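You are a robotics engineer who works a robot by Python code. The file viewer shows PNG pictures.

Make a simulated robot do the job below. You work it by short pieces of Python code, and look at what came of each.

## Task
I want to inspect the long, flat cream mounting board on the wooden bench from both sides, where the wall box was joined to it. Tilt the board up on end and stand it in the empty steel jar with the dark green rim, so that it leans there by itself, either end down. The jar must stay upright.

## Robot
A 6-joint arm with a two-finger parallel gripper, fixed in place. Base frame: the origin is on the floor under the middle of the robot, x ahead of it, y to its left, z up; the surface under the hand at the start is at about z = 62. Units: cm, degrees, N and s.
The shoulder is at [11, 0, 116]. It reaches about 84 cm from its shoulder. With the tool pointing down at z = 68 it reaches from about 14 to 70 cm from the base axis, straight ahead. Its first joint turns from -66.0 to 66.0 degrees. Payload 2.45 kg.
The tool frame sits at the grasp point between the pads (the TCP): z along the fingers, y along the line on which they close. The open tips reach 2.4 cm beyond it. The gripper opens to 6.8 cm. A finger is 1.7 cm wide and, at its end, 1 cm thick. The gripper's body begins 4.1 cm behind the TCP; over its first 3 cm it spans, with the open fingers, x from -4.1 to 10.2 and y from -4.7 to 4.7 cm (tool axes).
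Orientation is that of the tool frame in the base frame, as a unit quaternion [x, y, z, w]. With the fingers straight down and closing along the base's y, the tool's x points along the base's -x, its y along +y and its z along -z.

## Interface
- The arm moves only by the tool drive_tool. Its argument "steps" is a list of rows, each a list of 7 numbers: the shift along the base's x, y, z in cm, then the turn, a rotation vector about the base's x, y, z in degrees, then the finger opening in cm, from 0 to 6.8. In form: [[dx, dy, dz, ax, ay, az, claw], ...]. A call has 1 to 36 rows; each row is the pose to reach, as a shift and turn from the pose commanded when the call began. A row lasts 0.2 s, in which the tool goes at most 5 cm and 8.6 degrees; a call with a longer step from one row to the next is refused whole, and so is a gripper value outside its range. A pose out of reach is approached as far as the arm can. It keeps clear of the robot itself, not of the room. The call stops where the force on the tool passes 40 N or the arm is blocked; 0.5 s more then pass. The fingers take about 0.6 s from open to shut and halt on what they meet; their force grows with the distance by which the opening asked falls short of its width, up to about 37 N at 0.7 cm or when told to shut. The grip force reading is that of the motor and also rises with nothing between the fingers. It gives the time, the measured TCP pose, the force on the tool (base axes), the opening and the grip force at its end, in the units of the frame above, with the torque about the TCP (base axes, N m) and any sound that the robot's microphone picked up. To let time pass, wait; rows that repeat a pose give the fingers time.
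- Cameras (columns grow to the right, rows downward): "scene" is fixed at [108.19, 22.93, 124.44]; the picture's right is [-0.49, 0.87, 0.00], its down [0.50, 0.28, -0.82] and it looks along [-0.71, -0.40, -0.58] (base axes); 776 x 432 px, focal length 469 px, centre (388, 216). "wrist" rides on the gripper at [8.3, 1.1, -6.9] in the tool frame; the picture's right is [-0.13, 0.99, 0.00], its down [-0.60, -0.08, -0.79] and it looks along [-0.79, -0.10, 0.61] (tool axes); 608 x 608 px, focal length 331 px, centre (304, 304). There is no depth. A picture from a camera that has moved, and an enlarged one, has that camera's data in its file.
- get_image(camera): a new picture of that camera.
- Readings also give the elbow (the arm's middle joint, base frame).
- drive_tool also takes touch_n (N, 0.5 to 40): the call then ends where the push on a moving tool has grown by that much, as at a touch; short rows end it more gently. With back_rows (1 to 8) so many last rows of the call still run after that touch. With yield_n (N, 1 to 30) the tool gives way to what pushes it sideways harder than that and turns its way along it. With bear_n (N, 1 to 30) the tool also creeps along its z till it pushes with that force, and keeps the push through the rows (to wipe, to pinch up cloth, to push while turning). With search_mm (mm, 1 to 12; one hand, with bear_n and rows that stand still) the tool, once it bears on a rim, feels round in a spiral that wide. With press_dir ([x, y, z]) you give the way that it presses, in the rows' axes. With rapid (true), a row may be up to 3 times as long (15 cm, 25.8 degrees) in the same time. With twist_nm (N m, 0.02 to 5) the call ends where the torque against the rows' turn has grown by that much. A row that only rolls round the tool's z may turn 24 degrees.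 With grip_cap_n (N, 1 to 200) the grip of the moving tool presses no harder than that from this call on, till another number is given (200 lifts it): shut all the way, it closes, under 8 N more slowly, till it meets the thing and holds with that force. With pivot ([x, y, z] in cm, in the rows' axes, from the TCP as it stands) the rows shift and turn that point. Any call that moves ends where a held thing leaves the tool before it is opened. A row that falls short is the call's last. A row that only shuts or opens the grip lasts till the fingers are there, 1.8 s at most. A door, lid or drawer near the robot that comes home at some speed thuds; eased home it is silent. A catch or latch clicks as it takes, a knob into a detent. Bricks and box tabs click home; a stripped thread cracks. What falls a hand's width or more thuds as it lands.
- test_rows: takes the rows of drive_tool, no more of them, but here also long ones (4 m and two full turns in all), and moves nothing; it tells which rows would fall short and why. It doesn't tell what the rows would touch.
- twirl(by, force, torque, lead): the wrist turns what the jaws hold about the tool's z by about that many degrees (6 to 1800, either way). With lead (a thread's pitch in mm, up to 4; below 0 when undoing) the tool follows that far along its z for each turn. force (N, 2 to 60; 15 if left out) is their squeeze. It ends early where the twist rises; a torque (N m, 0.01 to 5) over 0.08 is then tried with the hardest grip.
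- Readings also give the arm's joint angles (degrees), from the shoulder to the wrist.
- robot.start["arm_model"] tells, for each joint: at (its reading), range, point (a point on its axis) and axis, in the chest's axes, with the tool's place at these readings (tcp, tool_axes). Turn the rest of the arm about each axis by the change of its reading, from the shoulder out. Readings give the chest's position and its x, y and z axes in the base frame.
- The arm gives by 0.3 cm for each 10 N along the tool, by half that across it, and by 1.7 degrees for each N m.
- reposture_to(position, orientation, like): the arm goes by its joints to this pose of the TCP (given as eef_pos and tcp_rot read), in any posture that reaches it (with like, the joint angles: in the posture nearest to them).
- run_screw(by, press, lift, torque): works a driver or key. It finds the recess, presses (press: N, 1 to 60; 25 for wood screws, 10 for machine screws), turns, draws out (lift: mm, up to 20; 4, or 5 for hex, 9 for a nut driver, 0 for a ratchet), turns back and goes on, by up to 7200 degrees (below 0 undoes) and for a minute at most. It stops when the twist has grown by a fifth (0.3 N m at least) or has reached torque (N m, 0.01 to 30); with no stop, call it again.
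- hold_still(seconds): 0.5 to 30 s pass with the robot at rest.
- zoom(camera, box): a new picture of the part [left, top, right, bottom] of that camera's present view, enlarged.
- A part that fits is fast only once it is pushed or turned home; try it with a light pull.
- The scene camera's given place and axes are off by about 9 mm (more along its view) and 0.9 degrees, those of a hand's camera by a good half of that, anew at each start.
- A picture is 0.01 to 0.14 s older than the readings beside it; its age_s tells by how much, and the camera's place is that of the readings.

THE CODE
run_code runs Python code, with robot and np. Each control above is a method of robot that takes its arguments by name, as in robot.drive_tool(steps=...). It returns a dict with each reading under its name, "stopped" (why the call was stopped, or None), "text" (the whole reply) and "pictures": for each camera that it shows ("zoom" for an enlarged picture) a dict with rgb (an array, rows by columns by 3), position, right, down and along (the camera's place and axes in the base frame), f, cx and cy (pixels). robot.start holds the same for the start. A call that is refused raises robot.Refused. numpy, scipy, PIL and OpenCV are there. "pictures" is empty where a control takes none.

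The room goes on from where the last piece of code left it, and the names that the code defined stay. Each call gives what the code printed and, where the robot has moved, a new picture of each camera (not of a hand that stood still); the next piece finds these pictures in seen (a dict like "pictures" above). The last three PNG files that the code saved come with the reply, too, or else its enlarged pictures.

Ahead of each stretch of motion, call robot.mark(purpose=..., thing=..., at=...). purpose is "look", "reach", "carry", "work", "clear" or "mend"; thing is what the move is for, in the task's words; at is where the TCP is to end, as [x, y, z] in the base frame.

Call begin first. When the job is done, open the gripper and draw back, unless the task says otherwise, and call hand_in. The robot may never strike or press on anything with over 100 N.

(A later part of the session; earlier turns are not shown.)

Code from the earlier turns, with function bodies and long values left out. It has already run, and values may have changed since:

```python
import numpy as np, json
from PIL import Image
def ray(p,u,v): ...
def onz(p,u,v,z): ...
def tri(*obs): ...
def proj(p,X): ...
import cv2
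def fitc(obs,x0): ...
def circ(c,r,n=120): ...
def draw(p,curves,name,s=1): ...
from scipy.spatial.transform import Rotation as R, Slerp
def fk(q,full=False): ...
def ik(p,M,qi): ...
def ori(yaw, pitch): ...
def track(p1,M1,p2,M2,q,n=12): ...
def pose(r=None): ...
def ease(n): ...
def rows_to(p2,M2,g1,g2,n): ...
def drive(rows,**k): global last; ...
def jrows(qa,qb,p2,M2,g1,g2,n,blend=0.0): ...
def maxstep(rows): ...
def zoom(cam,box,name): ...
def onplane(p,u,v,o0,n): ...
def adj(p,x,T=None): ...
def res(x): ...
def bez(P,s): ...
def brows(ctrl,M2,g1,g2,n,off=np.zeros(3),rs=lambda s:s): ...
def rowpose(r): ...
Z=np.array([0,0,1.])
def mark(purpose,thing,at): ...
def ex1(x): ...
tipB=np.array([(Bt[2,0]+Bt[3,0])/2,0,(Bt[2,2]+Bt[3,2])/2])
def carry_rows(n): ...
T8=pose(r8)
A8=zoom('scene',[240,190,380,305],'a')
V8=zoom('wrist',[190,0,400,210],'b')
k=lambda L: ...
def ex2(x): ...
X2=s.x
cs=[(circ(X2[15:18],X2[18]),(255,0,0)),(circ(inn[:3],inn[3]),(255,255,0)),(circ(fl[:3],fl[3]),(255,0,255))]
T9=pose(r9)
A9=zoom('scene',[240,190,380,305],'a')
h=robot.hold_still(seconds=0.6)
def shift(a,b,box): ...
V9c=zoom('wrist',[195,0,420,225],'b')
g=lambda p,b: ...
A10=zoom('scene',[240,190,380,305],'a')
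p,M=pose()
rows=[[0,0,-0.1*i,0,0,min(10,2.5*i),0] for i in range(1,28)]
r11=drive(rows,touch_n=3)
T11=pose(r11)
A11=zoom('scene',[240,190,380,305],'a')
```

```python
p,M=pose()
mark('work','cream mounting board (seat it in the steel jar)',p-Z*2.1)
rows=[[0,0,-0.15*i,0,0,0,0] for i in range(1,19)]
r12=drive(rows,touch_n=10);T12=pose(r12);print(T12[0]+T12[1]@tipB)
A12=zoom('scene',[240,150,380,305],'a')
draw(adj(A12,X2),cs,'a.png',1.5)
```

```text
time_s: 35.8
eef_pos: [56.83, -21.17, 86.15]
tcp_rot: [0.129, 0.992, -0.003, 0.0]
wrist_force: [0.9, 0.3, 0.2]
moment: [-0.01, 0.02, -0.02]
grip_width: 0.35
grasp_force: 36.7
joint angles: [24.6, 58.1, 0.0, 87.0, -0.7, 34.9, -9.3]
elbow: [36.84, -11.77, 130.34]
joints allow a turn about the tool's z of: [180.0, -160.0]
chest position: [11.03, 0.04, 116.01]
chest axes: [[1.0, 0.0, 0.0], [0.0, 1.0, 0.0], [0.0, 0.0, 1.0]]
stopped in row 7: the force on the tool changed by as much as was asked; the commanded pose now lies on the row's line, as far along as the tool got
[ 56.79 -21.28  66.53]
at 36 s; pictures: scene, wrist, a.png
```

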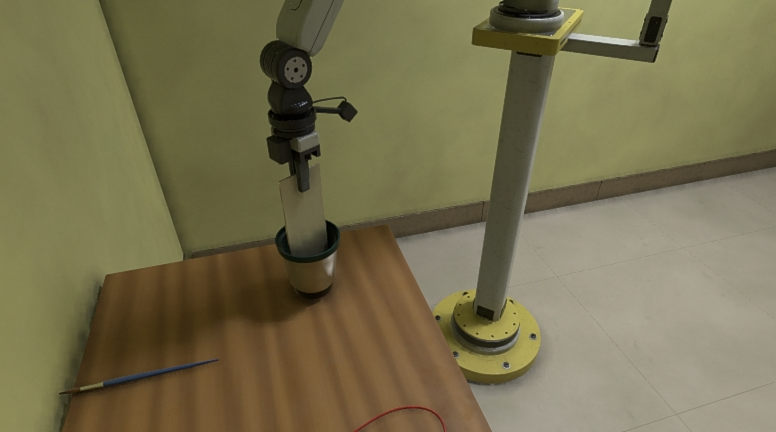

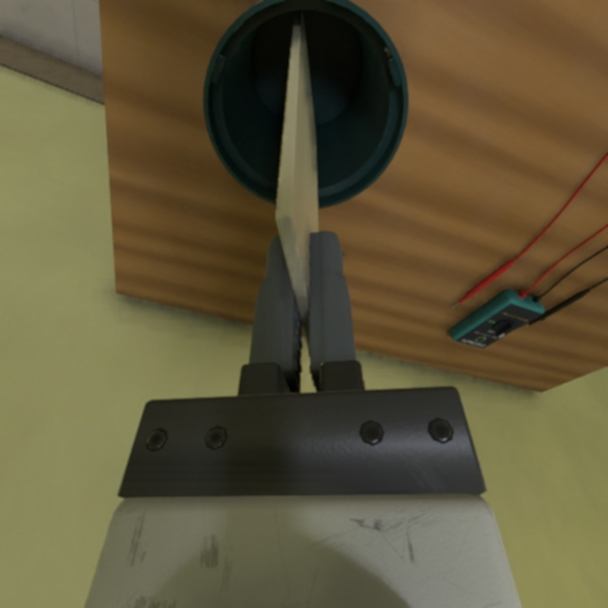

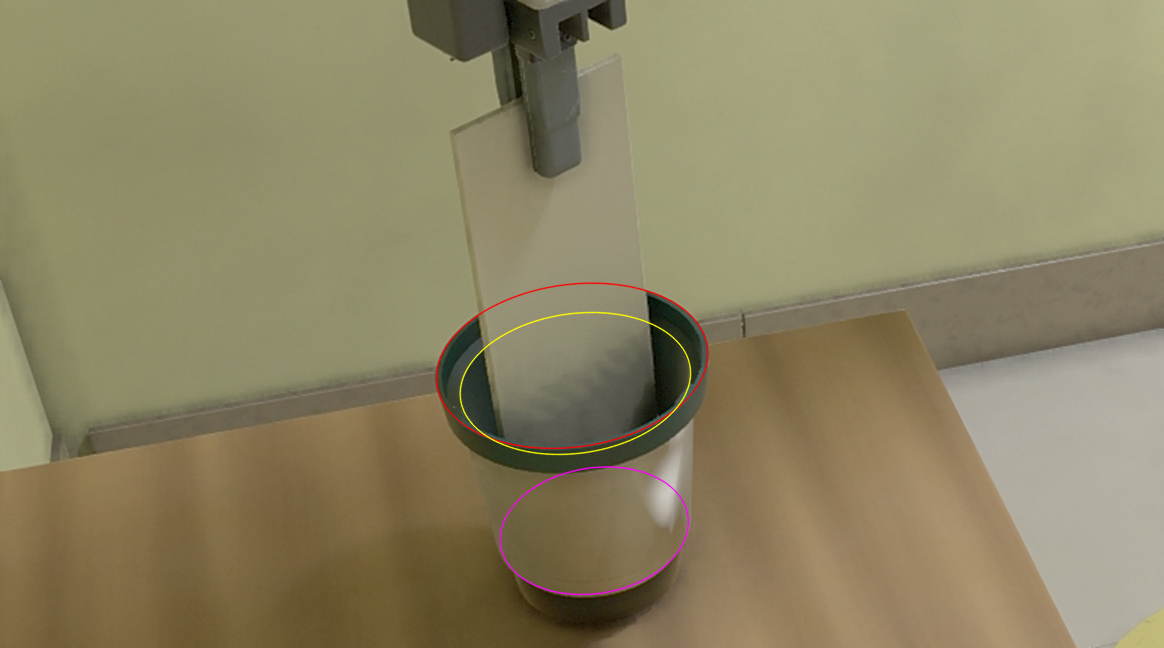

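```python
p,M=pose();piv=M@tipB;ylean=M[:,1].copy();ylean[2]=0;ylean/=np.linalg.norm(ylean)
axl=np.cross(Z,ylean)
ang=[0.8,2.5,4.8,7.2,9.5,11.5,13.2,14.5,15.5,16.3,17.0,17.5]
rows=[[0,0,0,*map(float,axl*a),0] for a in ang]
end=p+piv-R.from_rotvec(np.radians(axl*17.5)).as_matrix()@piv
mark('carry','cream mounting board (lean it on the jar rim)',end)
r13=drive(rows,pivot=[float(v) for v in piv],twist_nm=0.12);T13=pose(r13)
print(T13[0]+T13[1]@tipB,np.degrees(np.arccos(-T13[1][2,2])))
A13=zoom('scene',[240,150,380,305],'a');draw(adj(A13,X2),cs,'a.png',1.5)
V13=zoom('wrist',[170,0,420,250],'b');draw(adj(V13,X2,T13),[],'b.png',1.5)
```

```text
time_s: 38.2
eef_pos: [58.35, -15.42, 85.2]
tcp_rot: [0.124, 0.981, -0.151, -0.016]
wrist_force: [0.7, 0.8, 1.6]
moment: [-0.11, -0.12, -0.01]
grip_width: 0.35
grasp_force: 37.0
joint angles: [12.0, 59.5, 0.0, 88.1, -30.1, 36.8, 27.3]
elbow: [39.1, -6.0, 129.88]
joints allow a turn about the tool's z of: [140.0, -200.0]
chest position: [11.03, 0.04, 116.01]
chest axes: [[1.0, 0.0, 0.0], [0.0, 1.0, 0.0], [0.0, 0.0, 1.0]]
[ 56.98 -21.15  66.48] 17.46077625698069
at 38 s; pictures: scene, wrist, a.png, b.png
```

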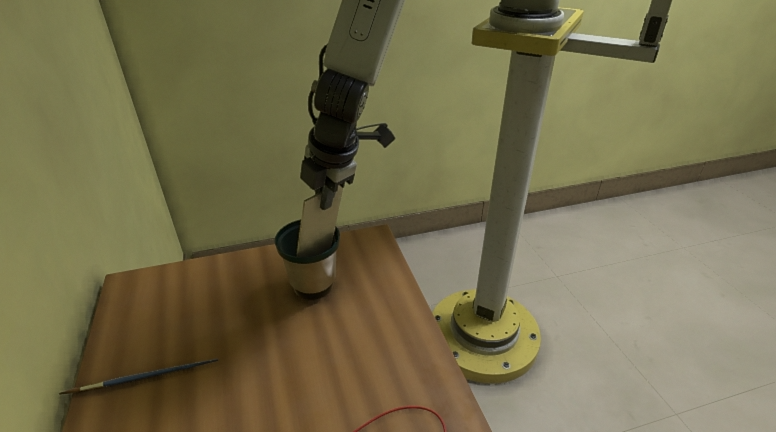

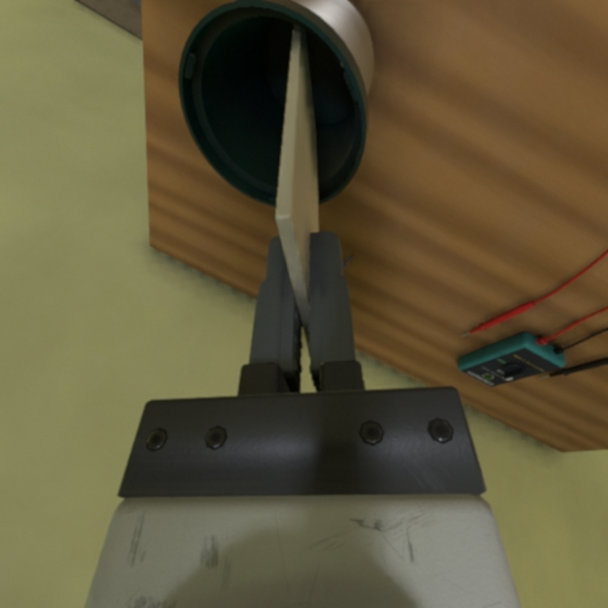

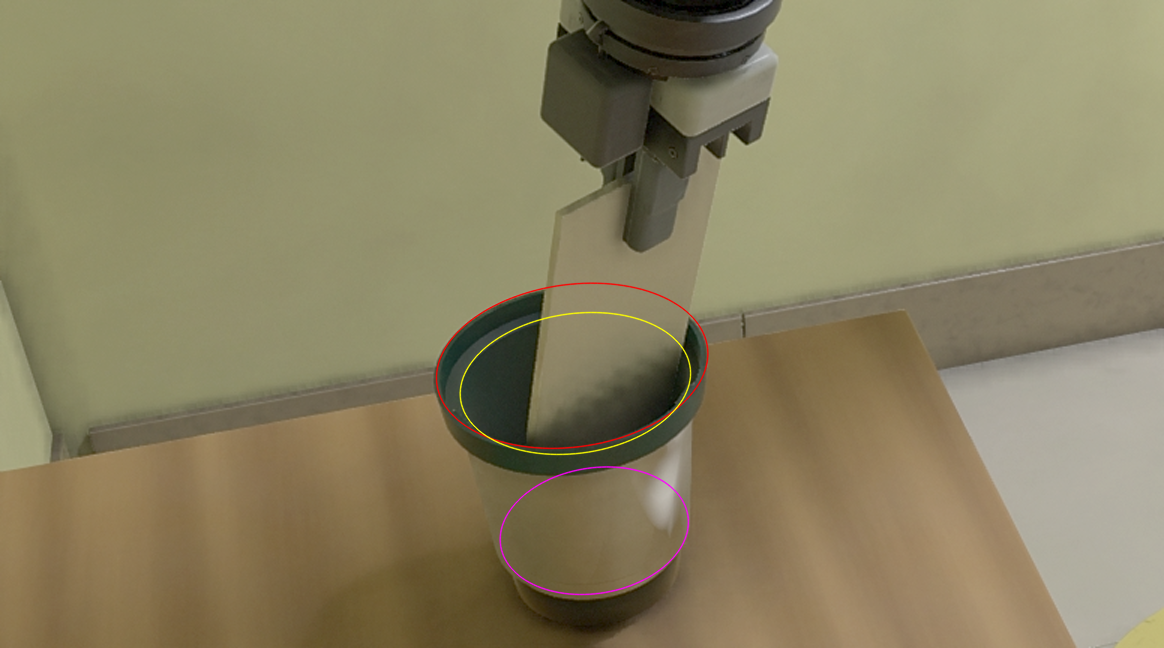

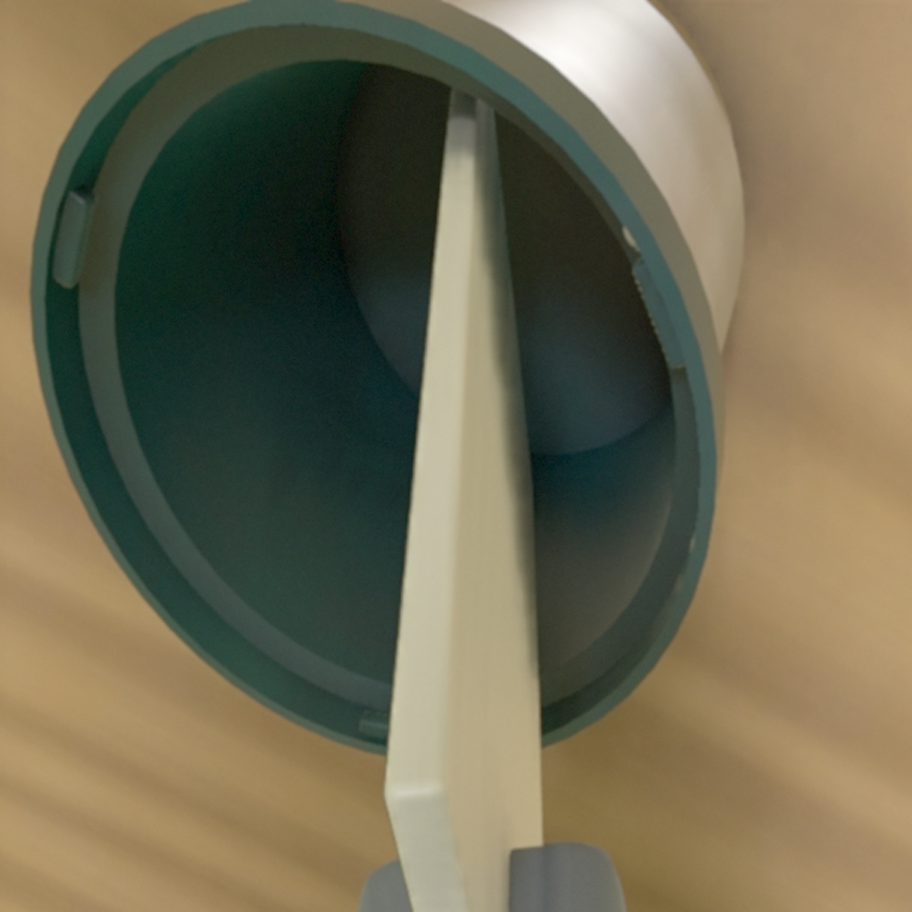

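```python
p,M=pose()
mark('clear','cream mounting board',p-M[:,2]*12+Z*2)
r14=drive([[0,0,0,0,0,0,g] for g in (0.6,1.3,2.0,2.8,3.6,4.5)]);T14=pose(r14)
A14=zoom('scene',[240,150,380,305],'a');draw(adj(A14,X2),cs,'a.png',1.5)
```

```text
time_s: 40.4
eef_pos: [58.08, -15.45, 85.23]
tcp_rot: [0.123, 0.98, -0.153, -0.021]
wrist_force: [0.1, -0.1, 0.2]
mean force: [-0.04, -0.06, 0.37]
moment: [0.01, -0.02, -0.01]
grip_width: 4.52
grasp_force: 0.1
joint angles: [11.9, 59.7, 0.0, 88.0, -30.2, 37.1, 27.5]
elbow: [39.26, -5.88, 129.62]
joints allow a turn about the tool's z of: [140.0, -200.0]
chest position: [11.03, 0.04, 116.01]
chest axes: [[1.0, 0.0, 0.0], [0.0, 1.0, 0.0], [0.0, 0.0, 1.0]]
at 40 s; pictures: scene, wrist, a.png
```

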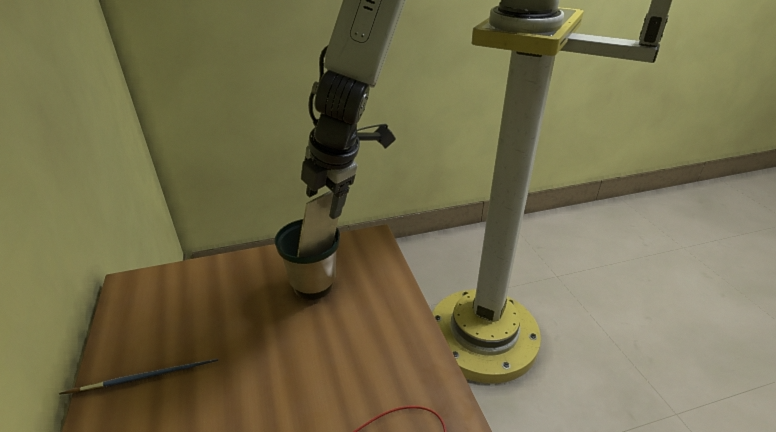

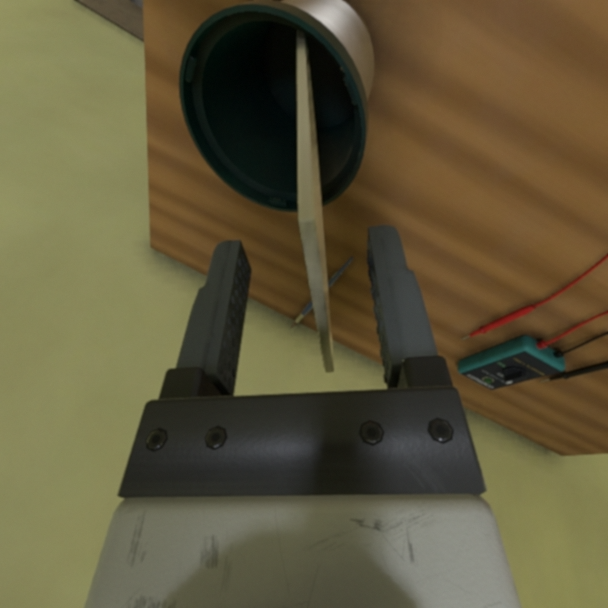

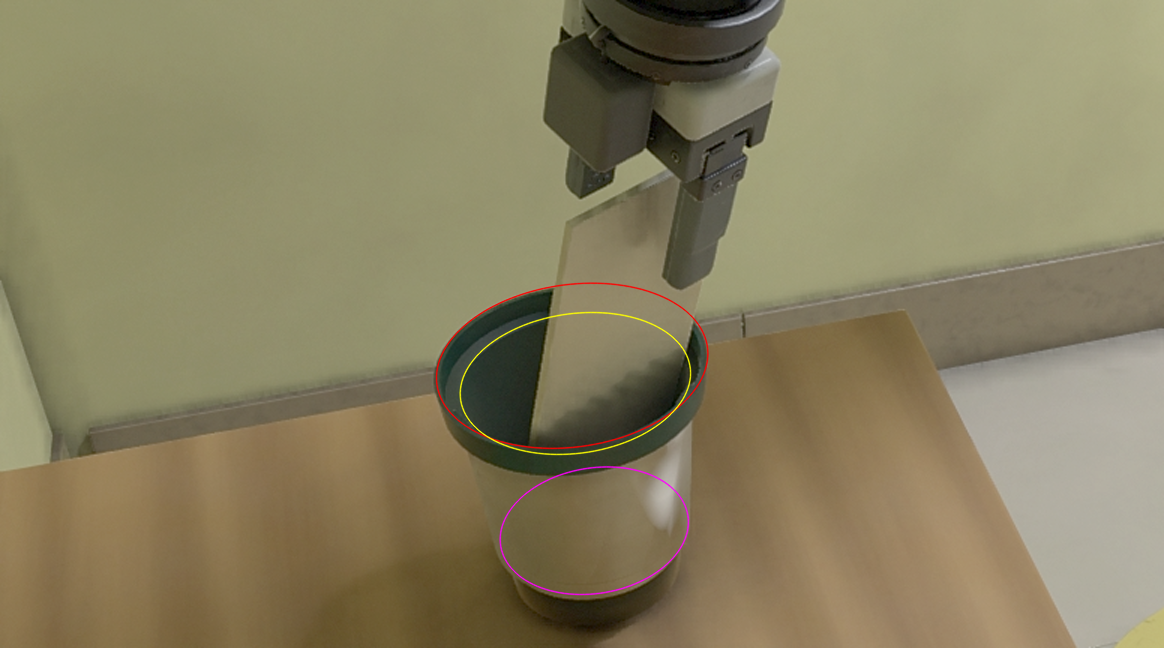

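```python
p,M=pose()
r15=drive(rows_to(p-M[:,2]*12+Z*2,M,4.5,6.8,9));T15=pose(r15)
A15=zoom('scene',[240,150,380,305],'a');draw(adj(A15,X2),cs[:1],'a.png',1.5)
V15=zoom('wrist',[190,0,410,220],'b');draw(V15,[],'b.png',1.5)
print('board edge',shift(A14,A15,(345,200,375,290)),'jar',shift(A14,A15,(285,230,320,300)))
```

```text
time_s: 42.5
eef_pos: [59.18, -11.94, 98.59]
tcp_rot: [0.122, 0.981, -0.152, -0.017]
wrist_force: [0.7, -0.9, -0.7]
moment: [0.01, -0.01, -0.02]
grip_width: 6.82
grasp_force: 0.1
joint angles: [7.8, 42.3, 0.0, 92.2, -23.3, 49.7, 22.3]
elbow: [34.4, -3.3, 137.46]
joints allow a turn about the tool's z of: [150.0, -190.0]
chest position: [11.03, 0.04, 116.01]
chest axes: [[1.0, 0.0, 0.0], [0.0, 1.0, 0.0], [0.0, 0.0, 1.0]]
board edge (array([ 0.01, -0.12], dtype=float32), 1.0) jar (array([-0.01,  0.05], dtype=float32), 0.999)
at 43 s; pictures: scene, wrist, a.png, b.png
```

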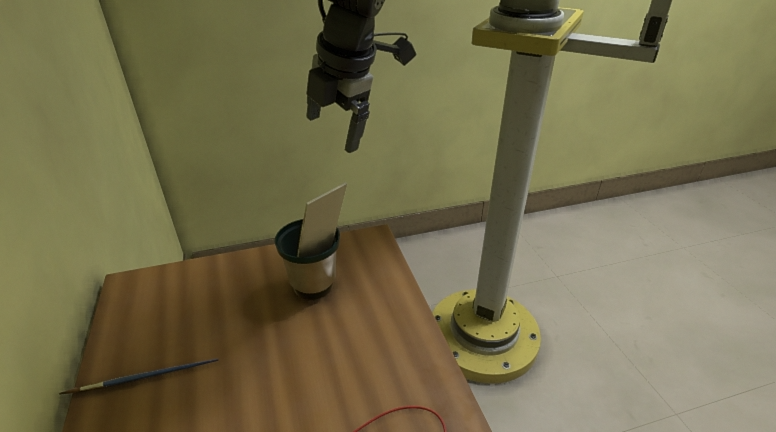

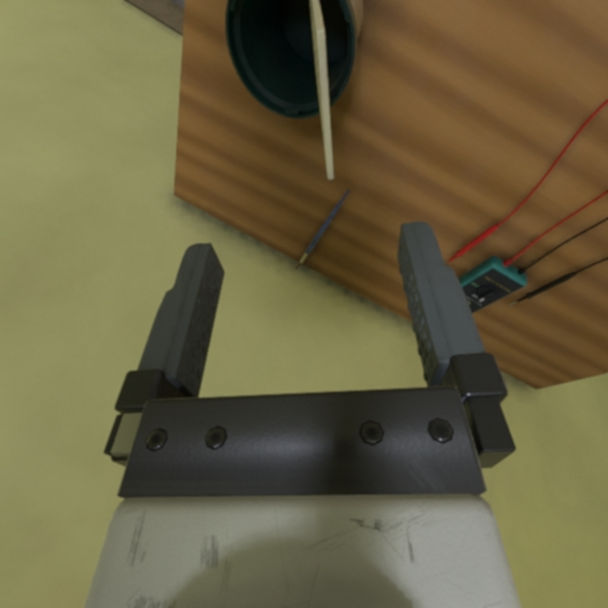

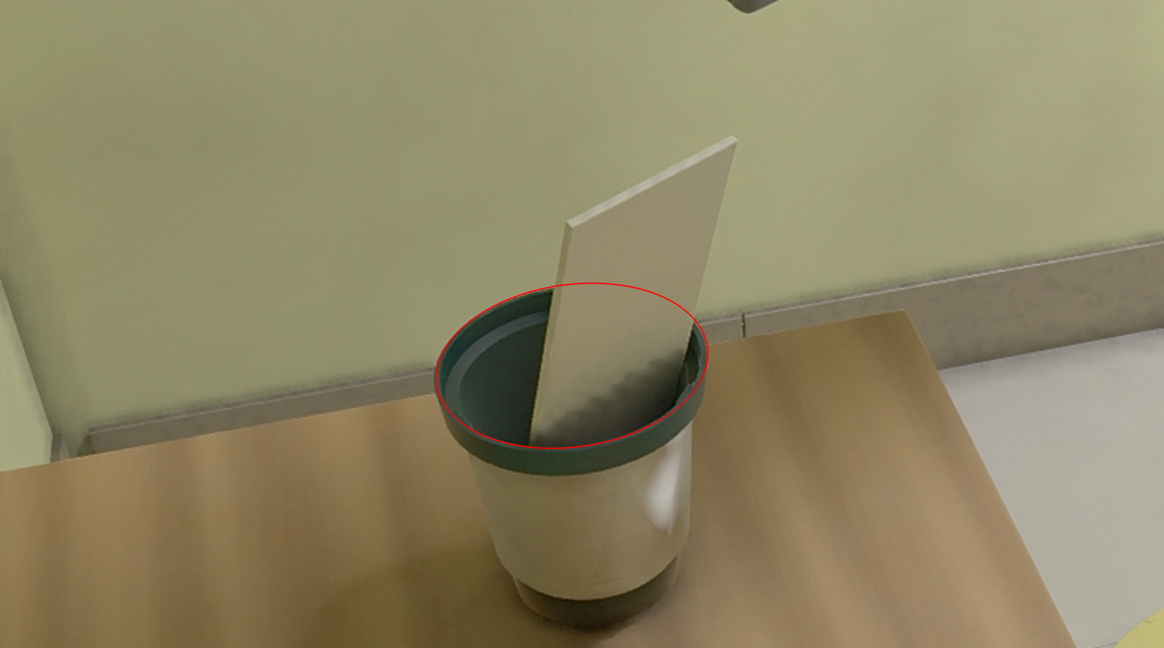

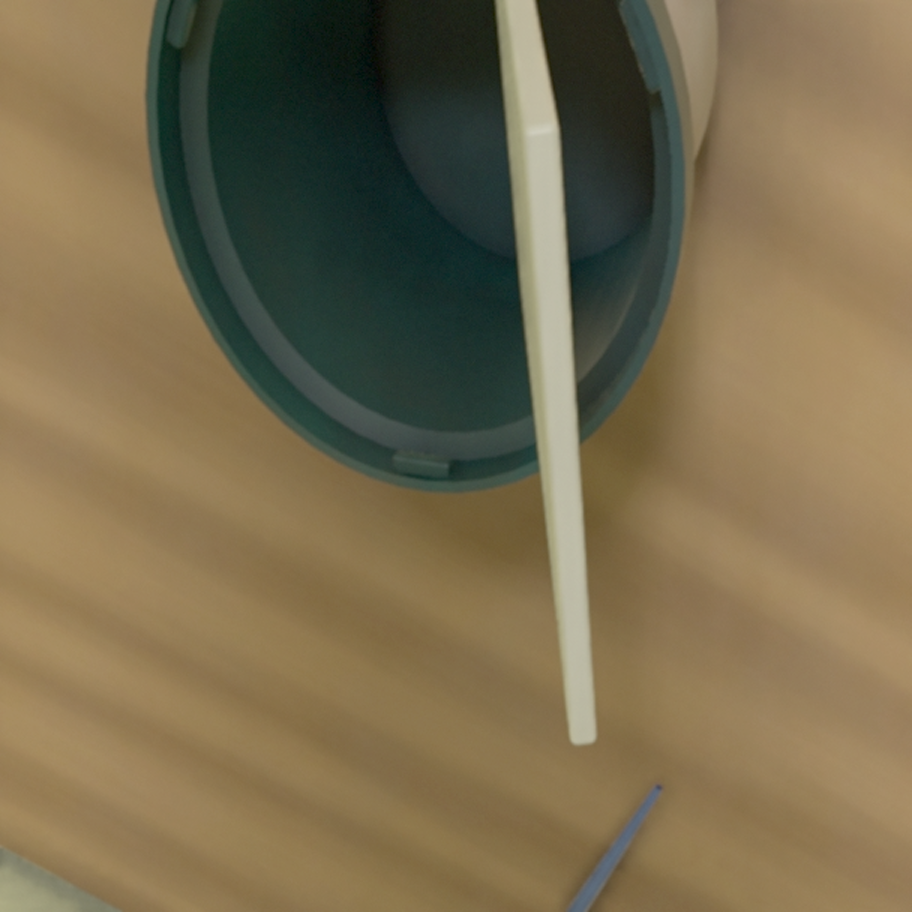

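Request:
hand_in()

```text
Handed in.
```

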